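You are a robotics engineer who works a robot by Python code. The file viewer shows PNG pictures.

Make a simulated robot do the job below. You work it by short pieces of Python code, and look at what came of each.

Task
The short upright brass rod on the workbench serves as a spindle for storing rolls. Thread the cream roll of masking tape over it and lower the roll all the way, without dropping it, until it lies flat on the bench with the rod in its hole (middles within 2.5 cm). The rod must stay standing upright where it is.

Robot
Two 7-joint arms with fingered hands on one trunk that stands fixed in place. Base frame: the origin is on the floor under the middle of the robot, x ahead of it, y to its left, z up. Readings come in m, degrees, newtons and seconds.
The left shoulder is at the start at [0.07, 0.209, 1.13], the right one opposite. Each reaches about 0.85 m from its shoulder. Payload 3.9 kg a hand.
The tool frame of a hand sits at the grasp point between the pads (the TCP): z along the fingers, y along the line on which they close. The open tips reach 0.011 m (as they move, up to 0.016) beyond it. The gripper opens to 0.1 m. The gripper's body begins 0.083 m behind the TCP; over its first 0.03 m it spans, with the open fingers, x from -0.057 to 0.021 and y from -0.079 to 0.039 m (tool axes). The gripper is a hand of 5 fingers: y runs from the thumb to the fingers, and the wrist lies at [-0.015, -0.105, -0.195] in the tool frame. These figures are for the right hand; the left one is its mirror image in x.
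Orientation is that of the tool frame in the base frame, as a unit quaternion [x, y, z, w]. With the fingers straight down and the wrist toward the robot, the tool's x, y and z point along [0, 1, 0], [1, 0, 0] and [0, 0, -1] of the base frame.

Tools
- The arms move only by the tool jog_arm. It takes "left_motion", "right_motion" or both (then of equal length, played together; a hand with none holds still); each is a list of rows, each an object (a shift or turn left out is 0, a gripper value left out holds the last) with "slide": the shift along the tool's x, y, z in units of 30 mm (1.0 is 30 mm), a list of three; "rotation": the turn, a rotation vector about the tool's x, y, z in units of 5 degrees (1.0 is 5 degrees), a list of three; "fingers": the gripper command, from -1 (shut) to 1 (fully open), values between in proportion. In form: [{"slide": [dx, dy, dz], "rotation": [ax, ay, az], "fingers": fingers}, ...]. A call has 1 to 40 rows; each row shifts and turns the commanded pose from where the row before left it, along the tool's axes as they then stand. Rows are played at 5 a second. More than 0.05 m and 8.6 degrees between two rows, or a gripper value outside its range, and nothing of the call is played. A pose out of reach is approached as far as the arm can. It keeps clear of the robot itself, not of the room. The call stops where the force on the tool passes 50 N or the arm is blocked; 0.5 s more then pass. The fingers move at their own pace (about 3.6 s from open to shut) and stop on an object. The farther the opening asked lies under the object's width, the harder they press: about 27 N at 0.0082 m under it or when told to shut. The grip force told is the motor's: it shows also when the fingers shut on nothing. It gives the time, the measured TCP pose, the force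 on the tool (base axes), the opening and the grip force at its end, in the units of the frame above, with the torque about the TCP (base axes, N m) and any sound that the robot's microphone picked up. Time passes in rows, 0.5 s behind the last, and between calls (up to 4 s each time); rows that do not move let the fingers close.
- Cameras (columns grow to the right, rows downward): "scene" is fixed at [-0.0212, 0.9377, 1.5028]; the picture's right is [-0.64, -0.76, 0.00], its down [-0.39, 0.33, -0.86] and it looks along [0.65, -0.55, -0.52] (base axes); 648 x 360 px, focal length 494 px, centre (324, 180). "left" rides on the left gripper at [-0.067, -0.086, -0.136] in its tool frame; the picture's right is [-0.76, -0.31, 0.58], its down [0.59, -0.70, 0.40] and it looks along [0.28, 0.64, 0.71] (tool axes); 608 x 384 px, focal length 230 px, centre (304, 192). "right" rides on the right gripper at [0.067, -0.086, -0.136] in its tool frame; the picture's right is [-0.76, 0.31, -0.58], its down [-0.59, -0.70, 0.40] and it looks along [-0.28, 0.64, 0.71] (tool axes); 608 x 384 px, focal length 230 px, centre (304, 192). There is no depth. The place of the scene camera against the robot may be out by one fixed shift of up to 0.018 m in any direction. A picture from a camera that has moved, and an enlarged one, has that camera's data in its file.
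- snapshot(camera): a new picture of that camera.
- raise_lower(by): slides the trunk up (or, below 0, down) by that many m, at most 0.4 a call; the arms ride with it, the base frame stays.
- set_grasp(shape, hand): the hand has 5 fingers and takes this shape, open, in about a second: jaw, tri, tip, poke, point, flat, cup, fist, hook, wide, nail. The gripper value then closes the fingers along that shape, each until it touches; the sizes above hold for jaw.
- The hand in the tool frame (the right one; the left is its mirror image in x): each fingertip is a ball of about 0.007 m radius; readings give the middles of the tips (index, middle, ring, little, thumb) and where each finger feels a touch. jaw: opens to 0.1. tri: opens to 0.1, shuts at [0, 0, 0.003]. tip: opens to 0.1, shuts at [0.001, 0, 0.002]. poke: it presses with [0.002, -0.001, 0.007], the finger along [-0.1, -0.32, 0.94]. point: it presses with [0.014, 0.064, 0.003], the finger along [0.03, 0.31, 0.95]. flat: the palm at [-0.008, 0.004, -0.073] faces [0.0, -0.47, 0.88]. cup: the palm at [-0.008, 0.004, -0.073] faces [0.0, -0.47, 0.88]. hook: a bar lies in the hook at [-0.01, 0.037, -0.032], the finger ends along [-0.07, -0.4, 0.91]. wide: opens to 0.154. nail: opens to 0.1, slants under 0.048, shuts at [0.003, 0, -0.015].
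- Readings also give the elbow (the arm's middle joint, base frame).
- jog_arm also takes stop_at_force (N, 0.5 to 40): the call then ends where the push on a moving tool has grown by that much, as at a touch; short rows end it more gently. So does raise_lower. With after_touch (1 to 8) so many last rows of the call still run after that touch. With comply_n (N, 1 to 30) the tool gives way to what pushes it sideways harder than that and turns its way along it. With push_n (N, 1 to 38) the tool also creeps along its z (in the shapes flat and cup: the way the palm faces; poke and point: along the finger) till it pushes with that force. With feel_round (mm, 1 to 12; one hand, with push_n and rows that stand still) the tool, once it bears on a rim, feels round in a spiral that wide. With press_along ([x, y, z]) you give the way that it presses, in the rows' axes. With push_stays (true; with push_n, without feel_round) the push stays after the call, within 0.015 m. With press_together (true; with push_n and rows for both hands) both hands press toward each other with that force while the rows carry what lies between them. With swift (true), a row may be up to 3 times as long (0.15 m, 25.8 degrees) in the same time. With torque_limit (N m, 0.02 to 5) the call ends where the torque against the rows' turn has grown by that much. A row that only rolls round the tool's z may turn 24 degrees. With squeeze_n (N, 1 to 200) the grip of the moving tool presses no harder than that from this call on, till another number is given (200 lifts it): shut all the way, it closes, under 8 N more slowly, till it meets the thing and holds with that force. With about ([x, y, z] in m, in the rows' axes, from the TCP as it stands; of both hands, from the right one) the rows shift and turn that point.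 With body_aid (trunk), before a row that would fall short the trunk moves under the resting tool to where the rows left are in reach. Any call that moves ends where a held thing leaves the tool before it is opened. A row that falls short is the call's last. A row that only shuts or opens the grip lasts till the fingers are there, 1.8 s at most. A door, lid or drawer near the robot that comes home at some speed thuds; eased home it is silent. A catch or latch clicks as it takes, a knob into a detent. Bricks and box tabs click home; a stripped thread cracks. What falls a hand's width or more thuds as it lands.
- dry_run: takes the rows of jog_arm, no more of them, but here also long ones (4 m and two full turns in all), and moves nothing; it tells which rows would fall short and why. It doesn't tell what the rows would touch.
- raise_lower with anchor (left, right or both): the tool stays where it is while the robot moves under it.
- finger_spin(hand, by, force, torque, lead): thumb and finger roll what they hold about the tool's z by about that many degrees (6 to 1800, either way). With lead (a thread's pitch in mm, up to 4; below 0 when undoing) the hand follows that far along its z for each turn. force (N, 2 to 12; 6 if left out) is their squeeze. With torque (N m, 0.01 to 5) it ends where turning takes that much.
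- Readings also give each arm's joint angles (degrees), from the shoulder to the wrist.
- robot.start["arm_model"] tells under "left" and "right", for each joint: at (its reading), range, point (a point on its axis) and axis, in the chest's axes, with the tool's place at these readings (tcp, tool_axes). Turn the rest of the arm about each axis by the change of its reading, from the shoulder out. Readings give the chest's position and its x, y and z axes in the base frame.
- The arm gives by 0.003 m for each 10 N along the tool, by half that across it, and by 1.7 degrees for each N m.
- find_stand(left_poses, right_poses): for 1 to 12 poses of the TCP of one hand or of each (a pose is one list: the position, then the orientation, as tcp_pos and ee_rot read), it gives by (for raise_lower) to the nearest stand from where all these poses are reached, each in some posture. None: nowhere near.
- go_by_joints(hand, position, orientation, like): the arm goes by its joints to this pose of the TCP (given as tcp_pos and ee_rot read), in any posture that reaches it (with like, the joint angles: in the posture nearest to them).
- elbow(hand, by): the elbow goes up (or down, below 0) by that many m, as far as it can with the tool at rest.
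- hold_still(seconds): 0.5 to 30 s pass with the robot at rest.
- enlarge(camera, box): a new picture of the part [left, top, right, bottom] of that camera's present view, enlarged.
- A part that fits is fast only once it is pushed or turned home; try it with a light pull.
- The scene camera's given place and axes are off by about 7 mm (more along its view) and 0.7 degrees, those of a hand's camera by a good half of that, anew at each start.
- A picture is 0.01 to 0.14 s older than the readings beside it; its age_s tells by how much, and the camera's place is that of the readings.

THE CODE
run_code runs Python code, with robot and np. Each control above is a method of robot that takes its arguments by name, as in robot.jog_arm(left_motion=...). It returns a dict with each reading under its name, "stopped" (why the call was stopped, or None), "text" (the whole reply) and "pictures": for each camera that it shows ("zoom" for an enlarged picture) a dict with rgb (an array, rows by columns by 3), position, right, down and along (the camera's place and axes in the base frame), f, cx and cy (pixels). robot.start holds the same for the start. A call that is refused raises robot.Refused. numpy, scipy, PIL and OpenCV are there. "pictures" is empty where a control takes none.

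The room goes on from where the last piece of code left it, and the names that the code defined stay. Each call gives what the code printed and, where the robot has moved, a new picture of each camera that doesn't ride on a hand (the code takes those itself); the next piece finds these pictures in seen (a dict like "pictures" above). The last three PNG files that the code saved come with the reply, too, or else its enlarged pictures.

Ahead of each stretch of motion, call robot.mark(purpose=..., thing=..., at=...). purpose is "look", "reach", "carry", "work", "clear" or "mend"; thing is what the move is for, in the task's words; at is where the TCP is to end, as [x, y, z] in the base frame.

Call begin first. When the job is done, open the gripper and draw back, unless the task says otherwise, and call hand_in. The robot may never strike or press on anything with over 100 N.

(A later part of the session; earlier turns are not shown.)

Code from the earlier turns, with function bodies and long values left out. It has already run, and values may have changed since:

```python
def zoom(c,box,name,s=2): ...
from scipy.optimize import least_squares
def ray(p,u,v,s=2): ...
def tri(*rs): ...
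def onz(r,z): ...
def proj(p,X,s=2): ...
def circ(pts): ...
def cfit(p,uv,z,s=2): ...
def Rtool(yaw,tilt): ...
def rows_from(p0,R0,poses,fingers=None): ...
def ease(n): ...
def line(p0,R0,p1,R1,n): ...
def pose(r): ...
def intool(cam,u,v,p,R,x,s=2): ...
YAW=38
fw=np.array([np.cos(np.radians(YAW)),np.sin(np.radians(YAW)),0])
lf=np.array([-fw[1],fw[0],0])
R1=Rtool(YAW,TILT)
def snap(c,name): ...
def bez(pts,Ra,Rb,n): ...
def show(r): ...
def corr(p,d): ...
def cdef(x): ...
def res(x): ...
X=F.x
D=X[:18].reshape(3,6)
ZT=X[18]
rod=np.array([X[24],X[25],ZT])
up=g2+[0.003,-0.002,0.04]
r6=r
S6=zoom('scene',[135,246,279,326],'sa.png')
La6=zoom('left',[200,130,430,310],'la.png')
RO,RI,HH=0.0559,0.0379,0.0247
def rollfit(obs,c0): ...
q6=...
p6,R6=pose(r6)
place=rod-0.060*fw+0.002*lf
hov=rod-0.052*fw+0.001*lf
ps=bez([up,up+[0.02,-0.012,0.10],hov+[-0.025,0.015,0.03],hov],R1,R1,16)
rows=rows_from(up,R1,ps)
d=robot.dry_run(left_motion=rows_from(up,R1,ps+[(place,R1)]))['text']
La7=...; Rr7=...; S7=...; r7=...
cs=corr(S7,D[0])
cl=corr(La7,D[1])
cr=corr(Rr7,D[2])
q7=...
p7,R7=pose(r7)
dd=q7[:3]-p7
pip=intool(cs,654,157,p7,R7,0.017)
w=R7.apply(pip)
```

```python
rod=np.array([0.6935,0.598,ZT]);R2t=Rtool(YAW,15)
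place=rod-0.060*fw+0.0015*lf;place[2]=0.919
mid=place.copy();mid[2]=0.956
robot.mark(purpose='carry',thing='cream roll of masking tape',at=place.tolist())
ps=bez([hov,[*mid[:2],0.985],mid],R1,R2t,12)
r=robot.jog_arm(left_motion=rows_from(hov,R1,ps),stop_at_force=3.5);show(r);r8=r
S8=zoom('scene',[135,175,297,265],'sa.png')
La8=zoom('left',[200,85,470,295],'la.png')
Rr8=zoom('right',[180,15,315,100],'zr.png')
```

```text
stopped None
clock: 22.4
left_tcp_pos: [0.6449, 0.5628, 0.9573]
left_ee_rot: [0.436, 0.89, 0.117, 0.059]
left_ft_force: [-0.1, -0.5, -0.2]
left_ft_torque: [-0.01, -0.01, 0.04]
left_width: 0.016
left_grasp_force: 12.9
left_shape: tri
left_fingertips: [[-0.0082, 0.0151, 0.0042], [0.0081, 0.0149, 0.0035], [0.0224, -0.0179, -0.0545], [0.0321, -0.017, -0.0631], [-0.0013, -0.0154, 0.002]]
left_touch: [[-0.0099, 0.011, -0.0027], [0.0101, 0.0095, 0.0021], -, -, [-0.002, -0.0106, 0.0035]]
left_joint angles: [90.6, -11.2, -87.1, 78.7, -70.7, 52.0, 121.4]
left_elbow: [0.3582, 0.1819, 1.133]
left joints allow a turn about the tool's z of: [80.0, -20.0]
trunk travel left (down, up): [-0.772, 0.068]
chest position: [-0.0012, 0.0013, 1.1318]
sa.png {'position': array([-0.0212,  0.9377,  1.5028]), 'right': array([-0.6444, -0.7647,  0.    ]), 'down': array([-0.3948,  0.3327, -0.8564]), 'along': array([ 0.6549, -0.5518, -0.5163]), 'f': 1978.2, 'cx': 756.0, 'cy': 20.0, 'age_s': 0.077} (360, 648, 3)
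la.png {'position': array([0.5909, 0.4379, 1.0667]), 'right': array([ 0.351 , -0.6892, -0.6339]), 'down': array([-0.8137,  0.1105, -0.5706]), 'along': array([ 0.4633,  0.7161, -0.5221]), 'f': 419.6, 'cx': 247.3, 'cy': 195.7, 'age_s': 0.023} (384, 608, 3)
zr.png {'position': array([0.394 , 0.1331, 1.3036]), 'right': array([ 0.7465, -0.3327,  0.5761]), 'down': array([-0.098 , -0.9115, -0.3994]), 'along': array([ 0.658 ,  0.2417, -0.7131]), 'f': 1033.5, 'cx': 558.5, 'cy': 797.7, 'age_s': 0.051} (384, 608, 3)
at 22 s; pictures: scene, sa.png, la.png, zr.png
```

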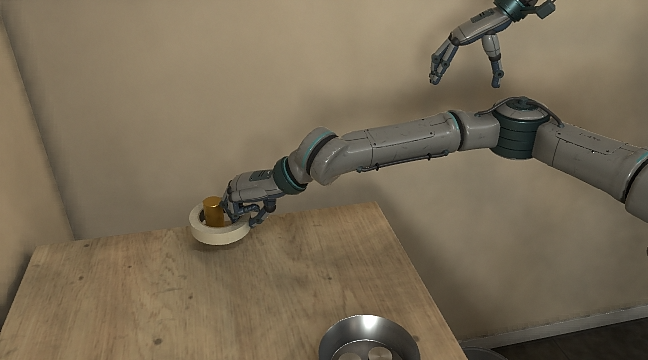

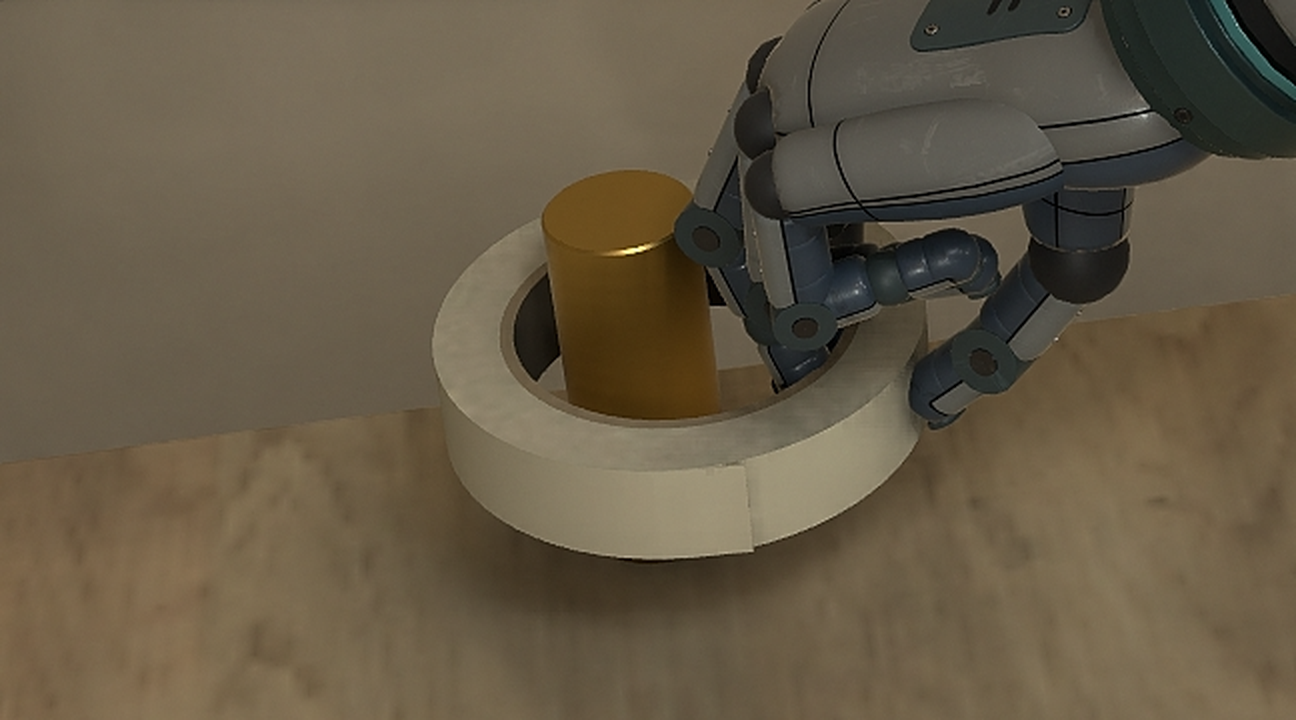

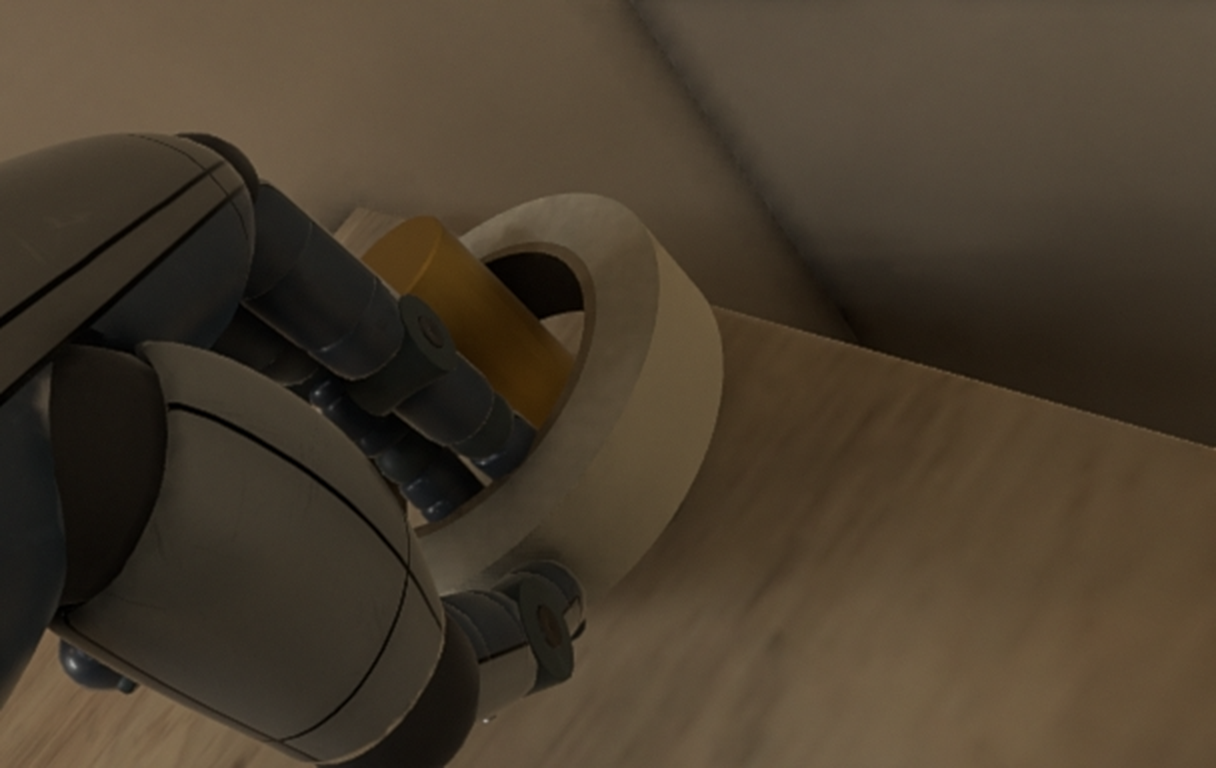

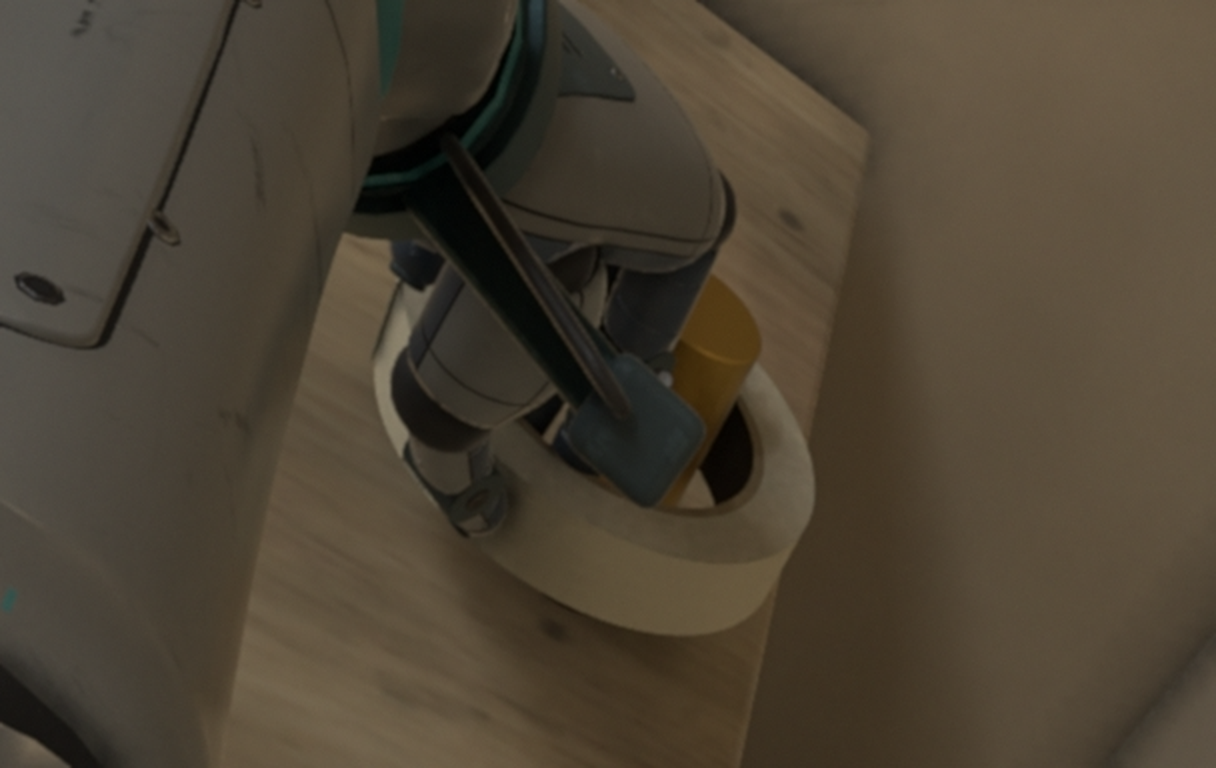

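```python
cs=corr(S8,D[0]);cl=corr(La8,D[1]);cr=corr(Rr8,D[2])
q8=rollfit([(cs,'ot',[(432,343),(660,471),(535,218)]),(cs,'it',[(514,335),(665,420)]),(cs,'ob',[(670,559)]),(cs,'ib',[(536,381)]),
 (cl,'ot',[(580,193),(659,285)]),(cl,'it',[(533,251),(584,320)]),(cl,'ob',[(723,365)]),
 (cr,'ot',[(815,490),(725,563)]),(cr,'it',[(754,462),(700,509)]),(cr,'ob',[(690,636),(373,375)])],[0.68,0.59,0.965])
p8,R8=pose(r8);dd=q8[:3]-p8;print('rel fw,lf,z',dd@fw,dd@lf,dd[2])
rt=cfit(cs,[(541,218),(630,169),(615,256),(670,238)],ZT+X[27]);print(rt)
pip=intool(cs,706,238,p8,R8,0.017);w=R8.apply(pip);print('pip fw',w@fw,w[2])
dr=np.r_[rt[0][:2],0]-p8;print('rod rel',dr@fw,dr@lf,'knuckle gap',dr@fw-0.0172-w@fw-0.0075,'wall gap',0.0207-np.linalg.norm(rt[0][:2]-q8[:2]))
# bench edge
e1=onz(ray(cs,0,464),ZT);e2=onz(ray(cs,1296,295),ZT);u=(e2-e1)/np.linalg.norm(e2-e1);print('edge dist',np.cross(u,rod-e1)[2],np.cross(u,np.r_[q8[:2],ZT]-e1)[2])
```

```text
top centre [0.6796 0.592  0.9641] far up/left up deg [ 2.208  -1.0188] res mm 0.8481864691262664
rel fw,lf,z 0.04530706627040054 0.001675435162001504 0.006781171053894197
(array([0.6932, 0.5978, 0.0176]), np.float64(0.00039029771276040057))
pip fw 0.029645941888523302 0.04159366006101447
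rod rel 0.0595923359200655 -0.0021789727004867757 knuckle gap 0.005246394031542197 wall gap 0.005903872502102106
edge dist -0.05726827378482301 -0.06696381288825141
at 22 s; pictures: none, as the robot has not moved
```

```python
place[2]=0.9158
robot.mark(purpose='carry',thing='cream roll of masking tape',at=place.tolist())
zs=[0.952,0.947,0.942,0.937,0.932,0.9275,0.9235,0.9205,0.9185,0.917,0.9158]
ps=[(np.array([*mid[:2],z]),R2t) for z in zs]
r=robot.jog_arm(left_motion=rows_from(mid,R2t,ps),stop_at_force=4);show(r);r9=r
S9=zoom('scene',[135,180,297,270],'sa.png')
La9=zoom('left',[200,85,470,295],'la.png')
Rr9=zoom('right',[175,20,310,105],'zr.png')
```

```text
stopped None
clock: 24.8
left_tcp_pos: [0.6438, 0.5619, 0.9193]
left_ee_rot: [0.436, 0.89, 0.118, 0.059]
left_ft_force: [-0.3, -0.1, 3.0]
left_ft_torque: [-0.04, 0.07, 0.0]
left_width: 0.0164
left_grasp_force: 13.4
left_shape: tri
left_fingertips: [[-0.0082, 0.0151, 0.0042], [0.0089, 0.0151, 0.0033], [0.0224, -0.0179, -0.0545], [0.0321, -0.017, -0.0631], [0.001, -0.0136, 0.0024]]
left_touch: [[-0.0094, 0.0109, -0.0026], [0.0109, 0.0112, 0.0019], -, -, [-0.0005, -0.0095, 0.0035]]
left_joint angles: [87.6, -10.9, -85.2, 78.1, -65.7, 48.9, 120.0]
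left_elbow: [0.3593, 0.1841, 1.1121]
left joints allow a turn about the tool's z of: [80.0, -20.0]
trunk travel left (down, up): [-0.772, 0.068]
chest position: [-0.0006, -0.0018, 1.1281]
sa.png {'position': array([-0.0212,  0.9377,  1.5028]), 'right': array([-0.6444, -0.7647,  0.    ]), 'down': array([-0.3948,  0.3327, -0.8564]), 'along': array([ 0.6549, -0.5518, -0.5163]), 'f': 1978.2, 'cx': 756.0, 'cy': 0.0, 'age_s': 0.065} (360, 648, 3)
la.png {'position': array([0.5917, 0.4383, 1.0281]), 'right': array([ 0.3508, -0.6886, -0.6346]), 'down': array([-0.8129,  0.1126, -0.5715]), 'along': array([ 0.465 ,  0.7163, -0.5202]), 'f': 419.6, 'cx': 247.3, 'cy': 195.7, 'age_s': 0.045} (384, 608, 3)
zr.png {'position': array([0.3936, 0.1325, 1.3038]), 'right': array([ 0.7463, -0.3329,  0.5764]), 'down': array([-0.0978, -0.9114, -0.3998]), 'along': array([ 0.6583,  0.242 , -0.7127]), 'f': 1033.5, 'cx': 581.0, 'cy': 775.2, 'age_s': 0.04} (384, 608, 3)
at 25 s; pictures: scene, sa.png, la.png, zr.png
```

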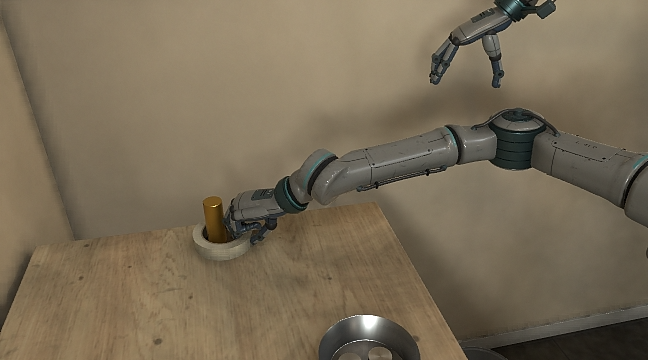

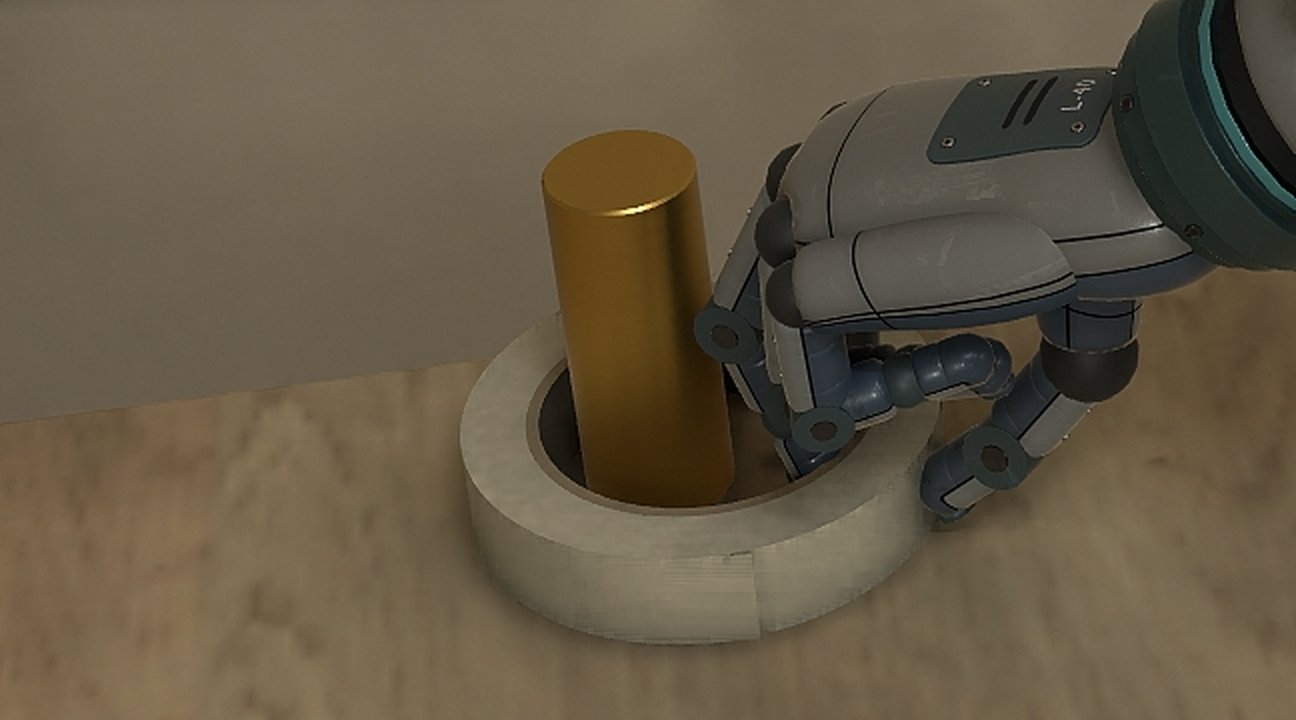

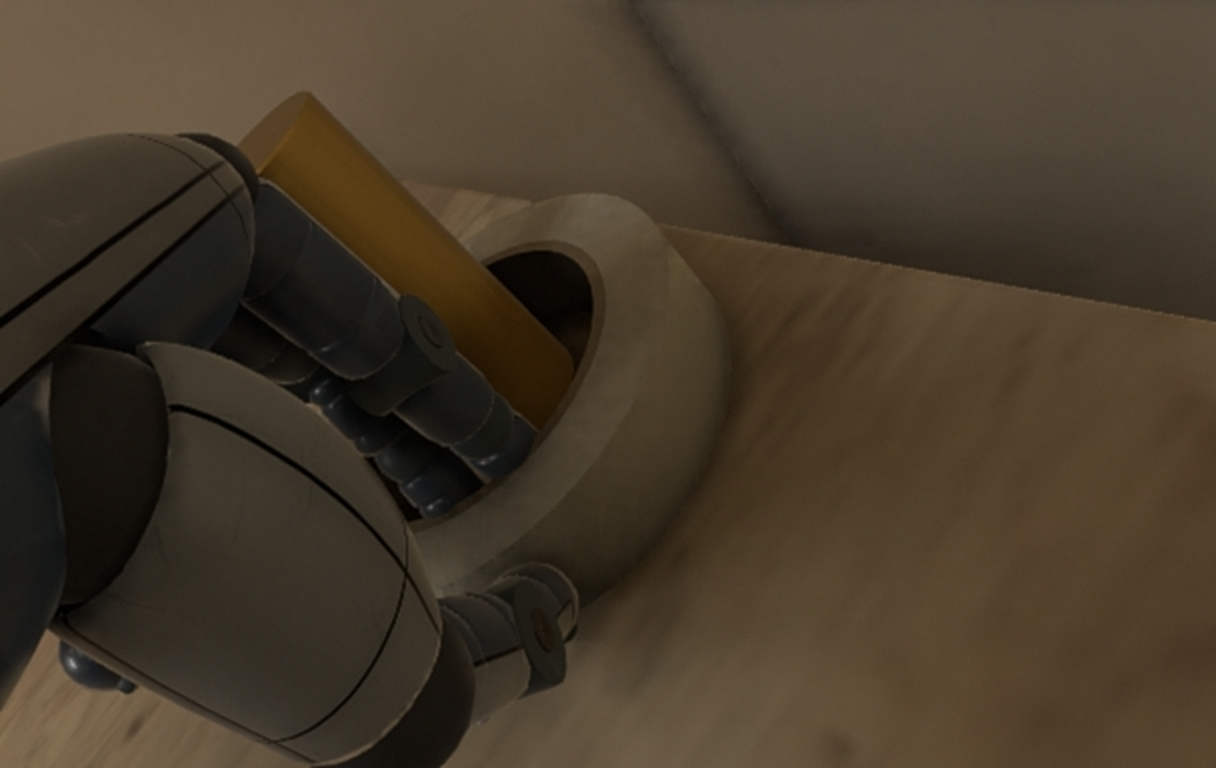

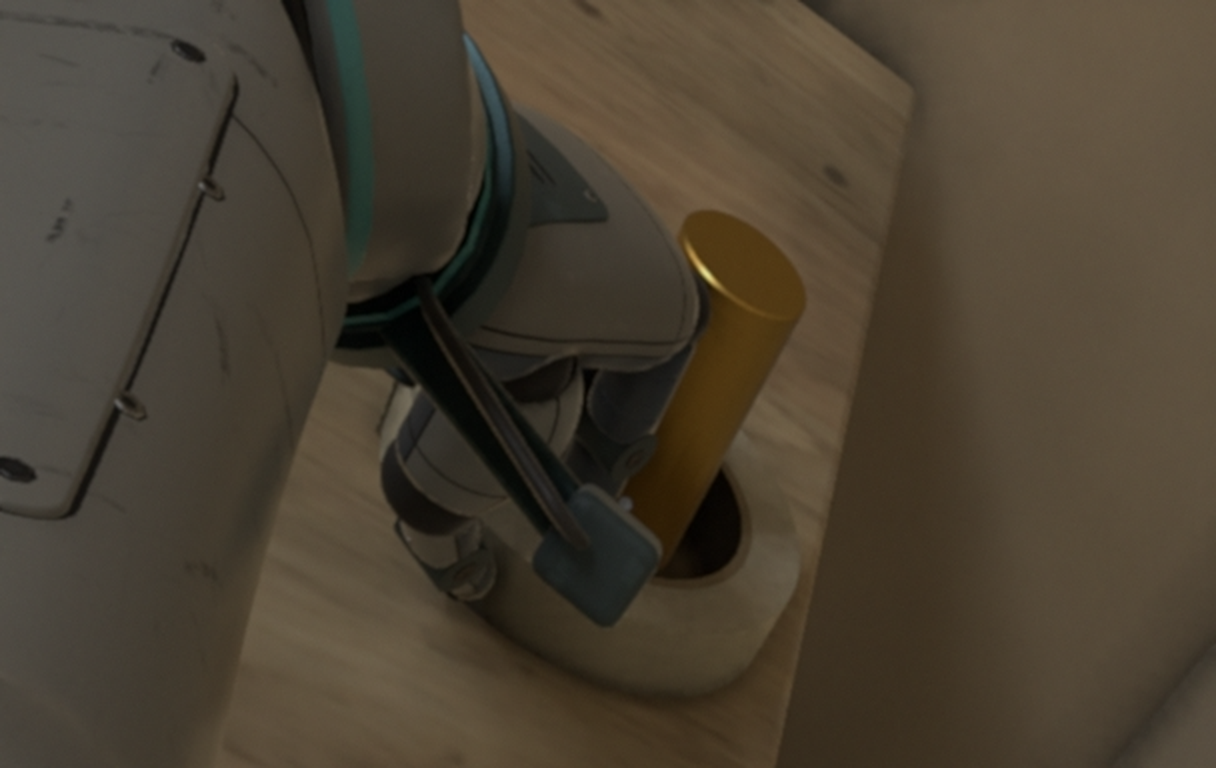

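```python
cs=corr(S9,D[0]);cl=corr(La9,D[1]);cr=corr(Rr9,D[2])
q9=rollfit([(cs,'ot',[(460,432),(675,558),(560,312)]),(cs,'it',[(539,422),(678,507)]),(cs,'ob',[(685,645)]),
 (cl,'ot',[(592,193)]),(cl,'it',[(540,250),(593,305)]),(cl,'ob',[(731,365)]),
 (cr,'ot',[(799,558)]),(cr,'it',[(741,528),(685,578)]),(cr,'ob',[(680,696)])],[0.68,0.59,0.925])
p9,R9=pose(r9)
rt=cfit(cs,[(541,180),(630,129),(615,216),(697,168)],ZT+X[27]);print(rt,np.linalg.norm(rt[0][:2]-q9[:2]))
pip=intool(cs,726,336,p9,R9,0.017);w=R9.apply(pip);dr=np.r_[rt[0][:2],0]-p9;print('knuckle gap',dr@fw-0.0172-w@fw-0.0075)
```

```text
top centre [0.6811 0.5903 0.9255] far up/left up deg [-0.024  -0.4632] res mm 0.7884540903457943
(array([0.693 , 0.5977, 0.0177]), np.float64(0.00018050956579821267)) 0.014010174332906205
knuckle gap 0.0056979084644181305
at 25 s; pictures: none, as the robot has not moved
```

```python
end=place-0.11*fw+[0,0,0.15]
robot.mark(purpose='clear',thing='cream roll of masking tape',at=end.tolist())
rel=place+[0,0,0.002]
r=robot.jog_arm(left_motion=rows_from(place,R2t,[(place+[0,0,0.0005],R2t),(rel,R2t),(rel,R2t)],-0.51));show(r)
if r['stopped'] is None and r['left_grasp_force']<1.5 and r['left_width']>0.022 and 'left_touch' not in r['text']:
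    n=15
    ps=bez([rel,rel+[0,0,0.06],rel-0.03*fw+[0,0,0.11],end],R2t,R2t,n)
    fg=np.r_[[-0.51]*5,np.linspace(-0.36,1,n-5)]
    r=robot.jog_arm(left_motion=rows_from(rel,R2t,ps,fg));show(r)
S10=zoom('scene',[135,180,297,270],'sa.png')
L10=snap('left','la.png')
Rr10=zoom('right',[175,20,310,105],'zr.png')
```

```text
stopped None
clock: 26.3
left_tcp_pos: [0.6437, 0.5621, 0.9193]
left_ee_rot: [0.436, 0.89, 0.118, 0.059]
left_ft_force: [-0.4, 1.1, -0.6]
left_ft_torque: [-0.02, 0.0, 0.03]
left_width: 0.0234
left_grasp_force: 0.1
left_shape: tri
left_fingertips: [[-0.0078, 0.0185, 0.0037], [0.0089, 0.0187, 0.0039], [0.0229, -0.0172, -0.0432], [0.033, -0.0185, -0.0512], [0.0001, -0.0201, 0.0033]]
left_joint angles: [87.6, -10.9, -85.2, 78.1, -65.8, 48.9, 119.9]
left_elbow: [0.3578, 0.183, 1.1164]
left joints allow a turn about the tool's z of: [80.0, -20.0]
trunk travel left (down, up): [-0.772, 0.068]
chest position: [-0.0004, -0.0015, 1.128]
stopped None
clock: 30.0
left_tcp_pos: [0.5576, 0.4948, 1.0667]
left_ee_rot: [0.435, 0.891, 0.118, 0.057]
left_ft_force: [-1.0, -0.1, 0.0]
left_ft_torque: [0.0, -0.02, 0.02]
left_width: 0.0999
left_grasp_force: 0.1
left_shape: tri
left_fingertips: [[-0.0086, 0.055, -0.0002], [0.0085, 0.0567, 0.0037], [0.0237, -0.0168, -0.041], [0.033, -0.0165, -0.0489], [0.0002, -0.0584, 0.0038]]
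left_joint angles: [76.7, -22.6, -119.5, 106.2, -78.0, 89.5, 116.2]
left_elbow: [0.3437, 0.1217, 1.0802]
left joints allow a turn about the tool's z of: [140.0, 0.0]
trunk travel left (down, up): [-0.772, 0.068]
chest position: [-0.0003, 0.0001, 1.1302]
sa.png {'position': array([-0.0212,  0.9377,  1.5028]), 'right': array([-0.6444, -0.7647,  0.    ]), 'down': array([-0.3948,  0.3327, -0.8564]), 'along': array([ 0.6549, -0.5518, -0.5163]), 'f': 1978.2, 'cx': 756.0, 'cy': 0.0, 'age_s': 0.083} (360, 648, 3)
zr.png {'position': array([0.3937, 0.1327, 1.3037]), 'right': array([ 0.7466, -0.3328,  0.5761]), 'down': array([-0.098 , -0.9115, -0.3996]), 'along': array([ 0.658 ,  0.2419, -0.7131]), 'f': 1033.5, 'cx': 581.0, 'cy': 775.2, 'age_s': 0.024} (384, 608, 3)
at 30 s; pictures: scene, sa.png, la.png, zr.png
```

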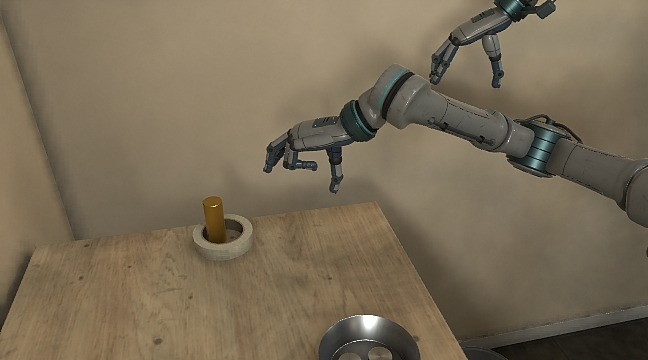

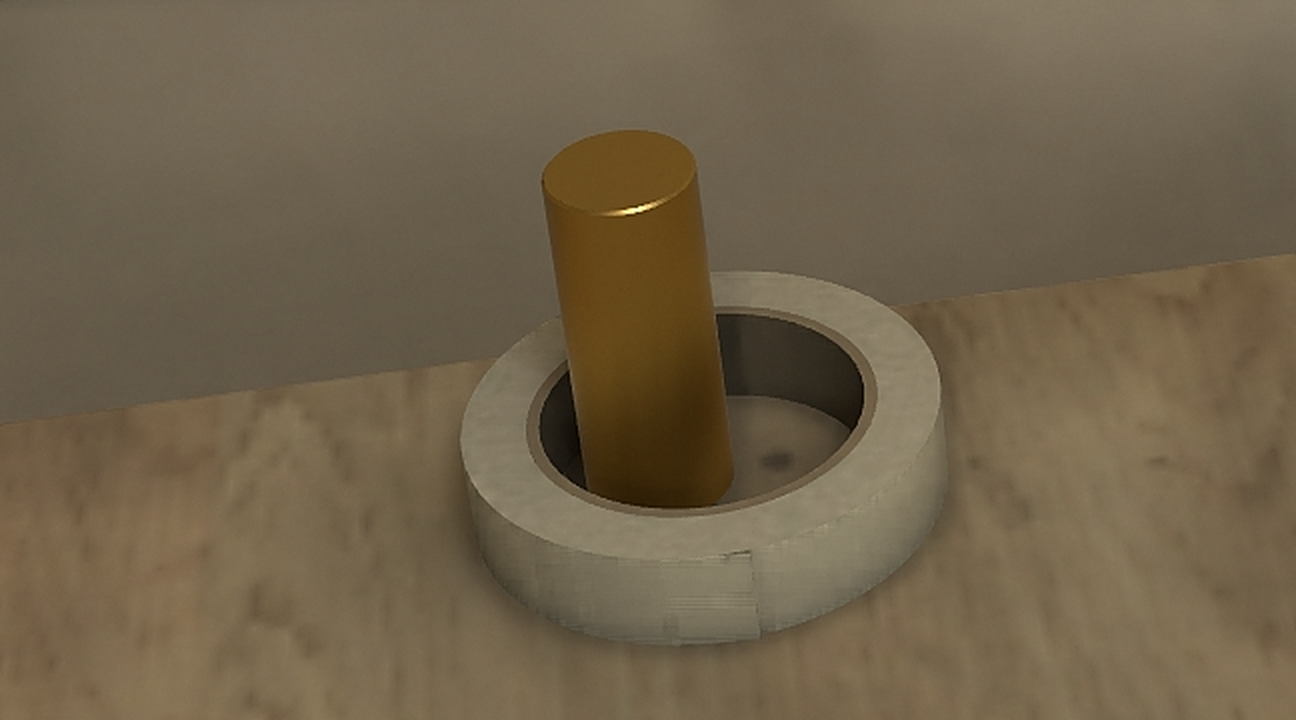

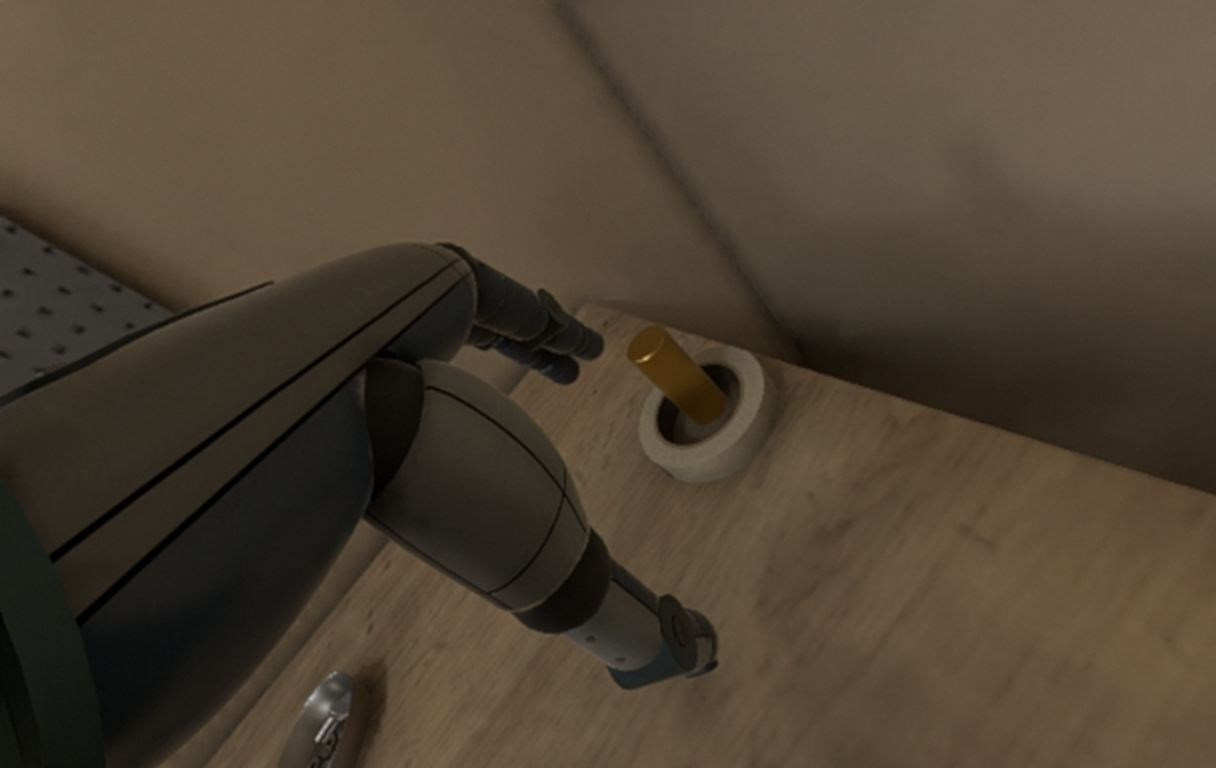

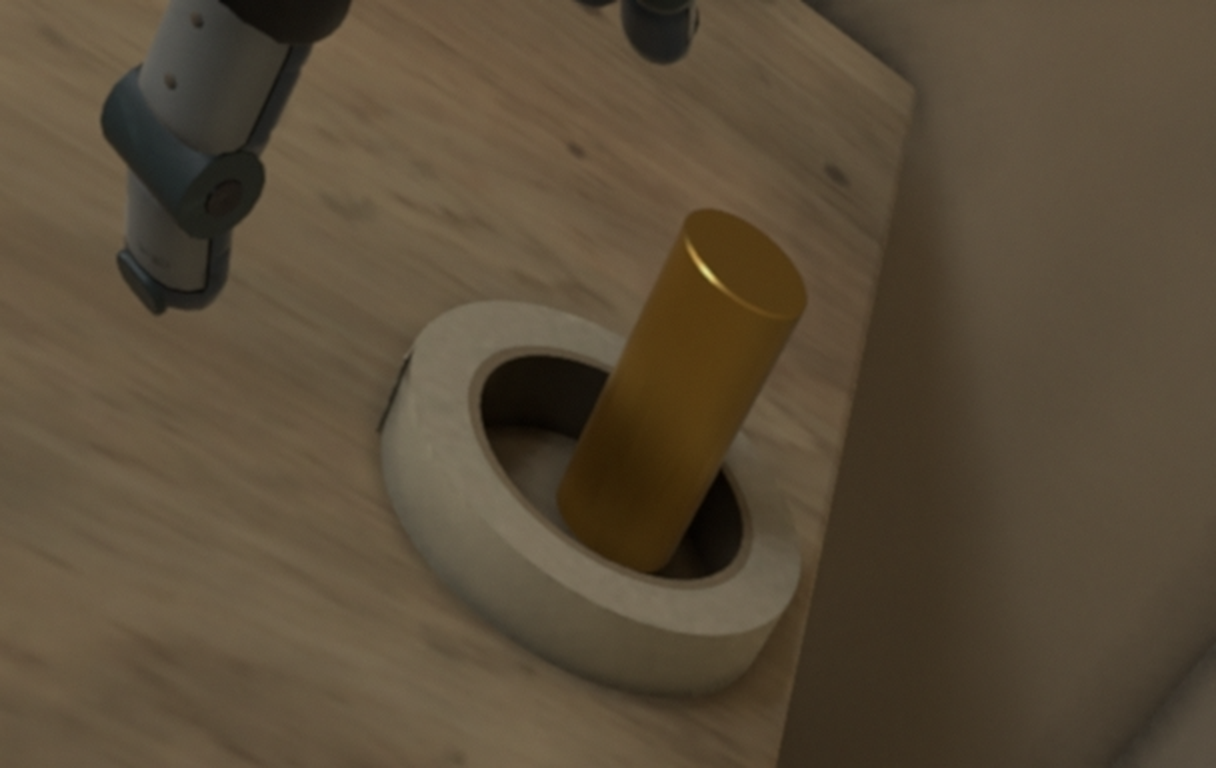

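```python
cs=corr(S10,D[0]);cr=corr(Rr10,D[2])
q=rollfit([(cs,'ot',[(460,436),(675,559),(735,271),(941,388)]),(cs,'it',[(539,425),(678,508),(864,395),(728,314)]),(cs,'ob',[(685,645)]),
 (cr,'ot',[(800,560),(500,300),(710,635)]),(cr,'it',[(742,528),(688,579),(481,405),(535,354)]),(cr,'ob',[(680,696)])],[0.68,0.59,0.925])
rt=cfit(cs,[(541,180),(630,129),(615,216),(697,168)],ZT+X[27]);print(rt,'offset',np.linalg.norm(rt[0][:2]-q[:2]),'rod moved',np.linalg.norm(rt[0][:2]-X[24:26]))
```

```text
top centre [0.6812 0.5905 0.9248] far up/left up deg [-0.12    0.0925] res mm 0.5726422693263442
(array([0.693 , 0.5977, 0.0177]), np.float64(0.00018050956579821267)) offset 0.013783396914017277 rod moved 0.0001758991875869303
at 30 s; pictures: none, as the robot has not moved
```

Request:
hand_in()

```text
Handed in.
```

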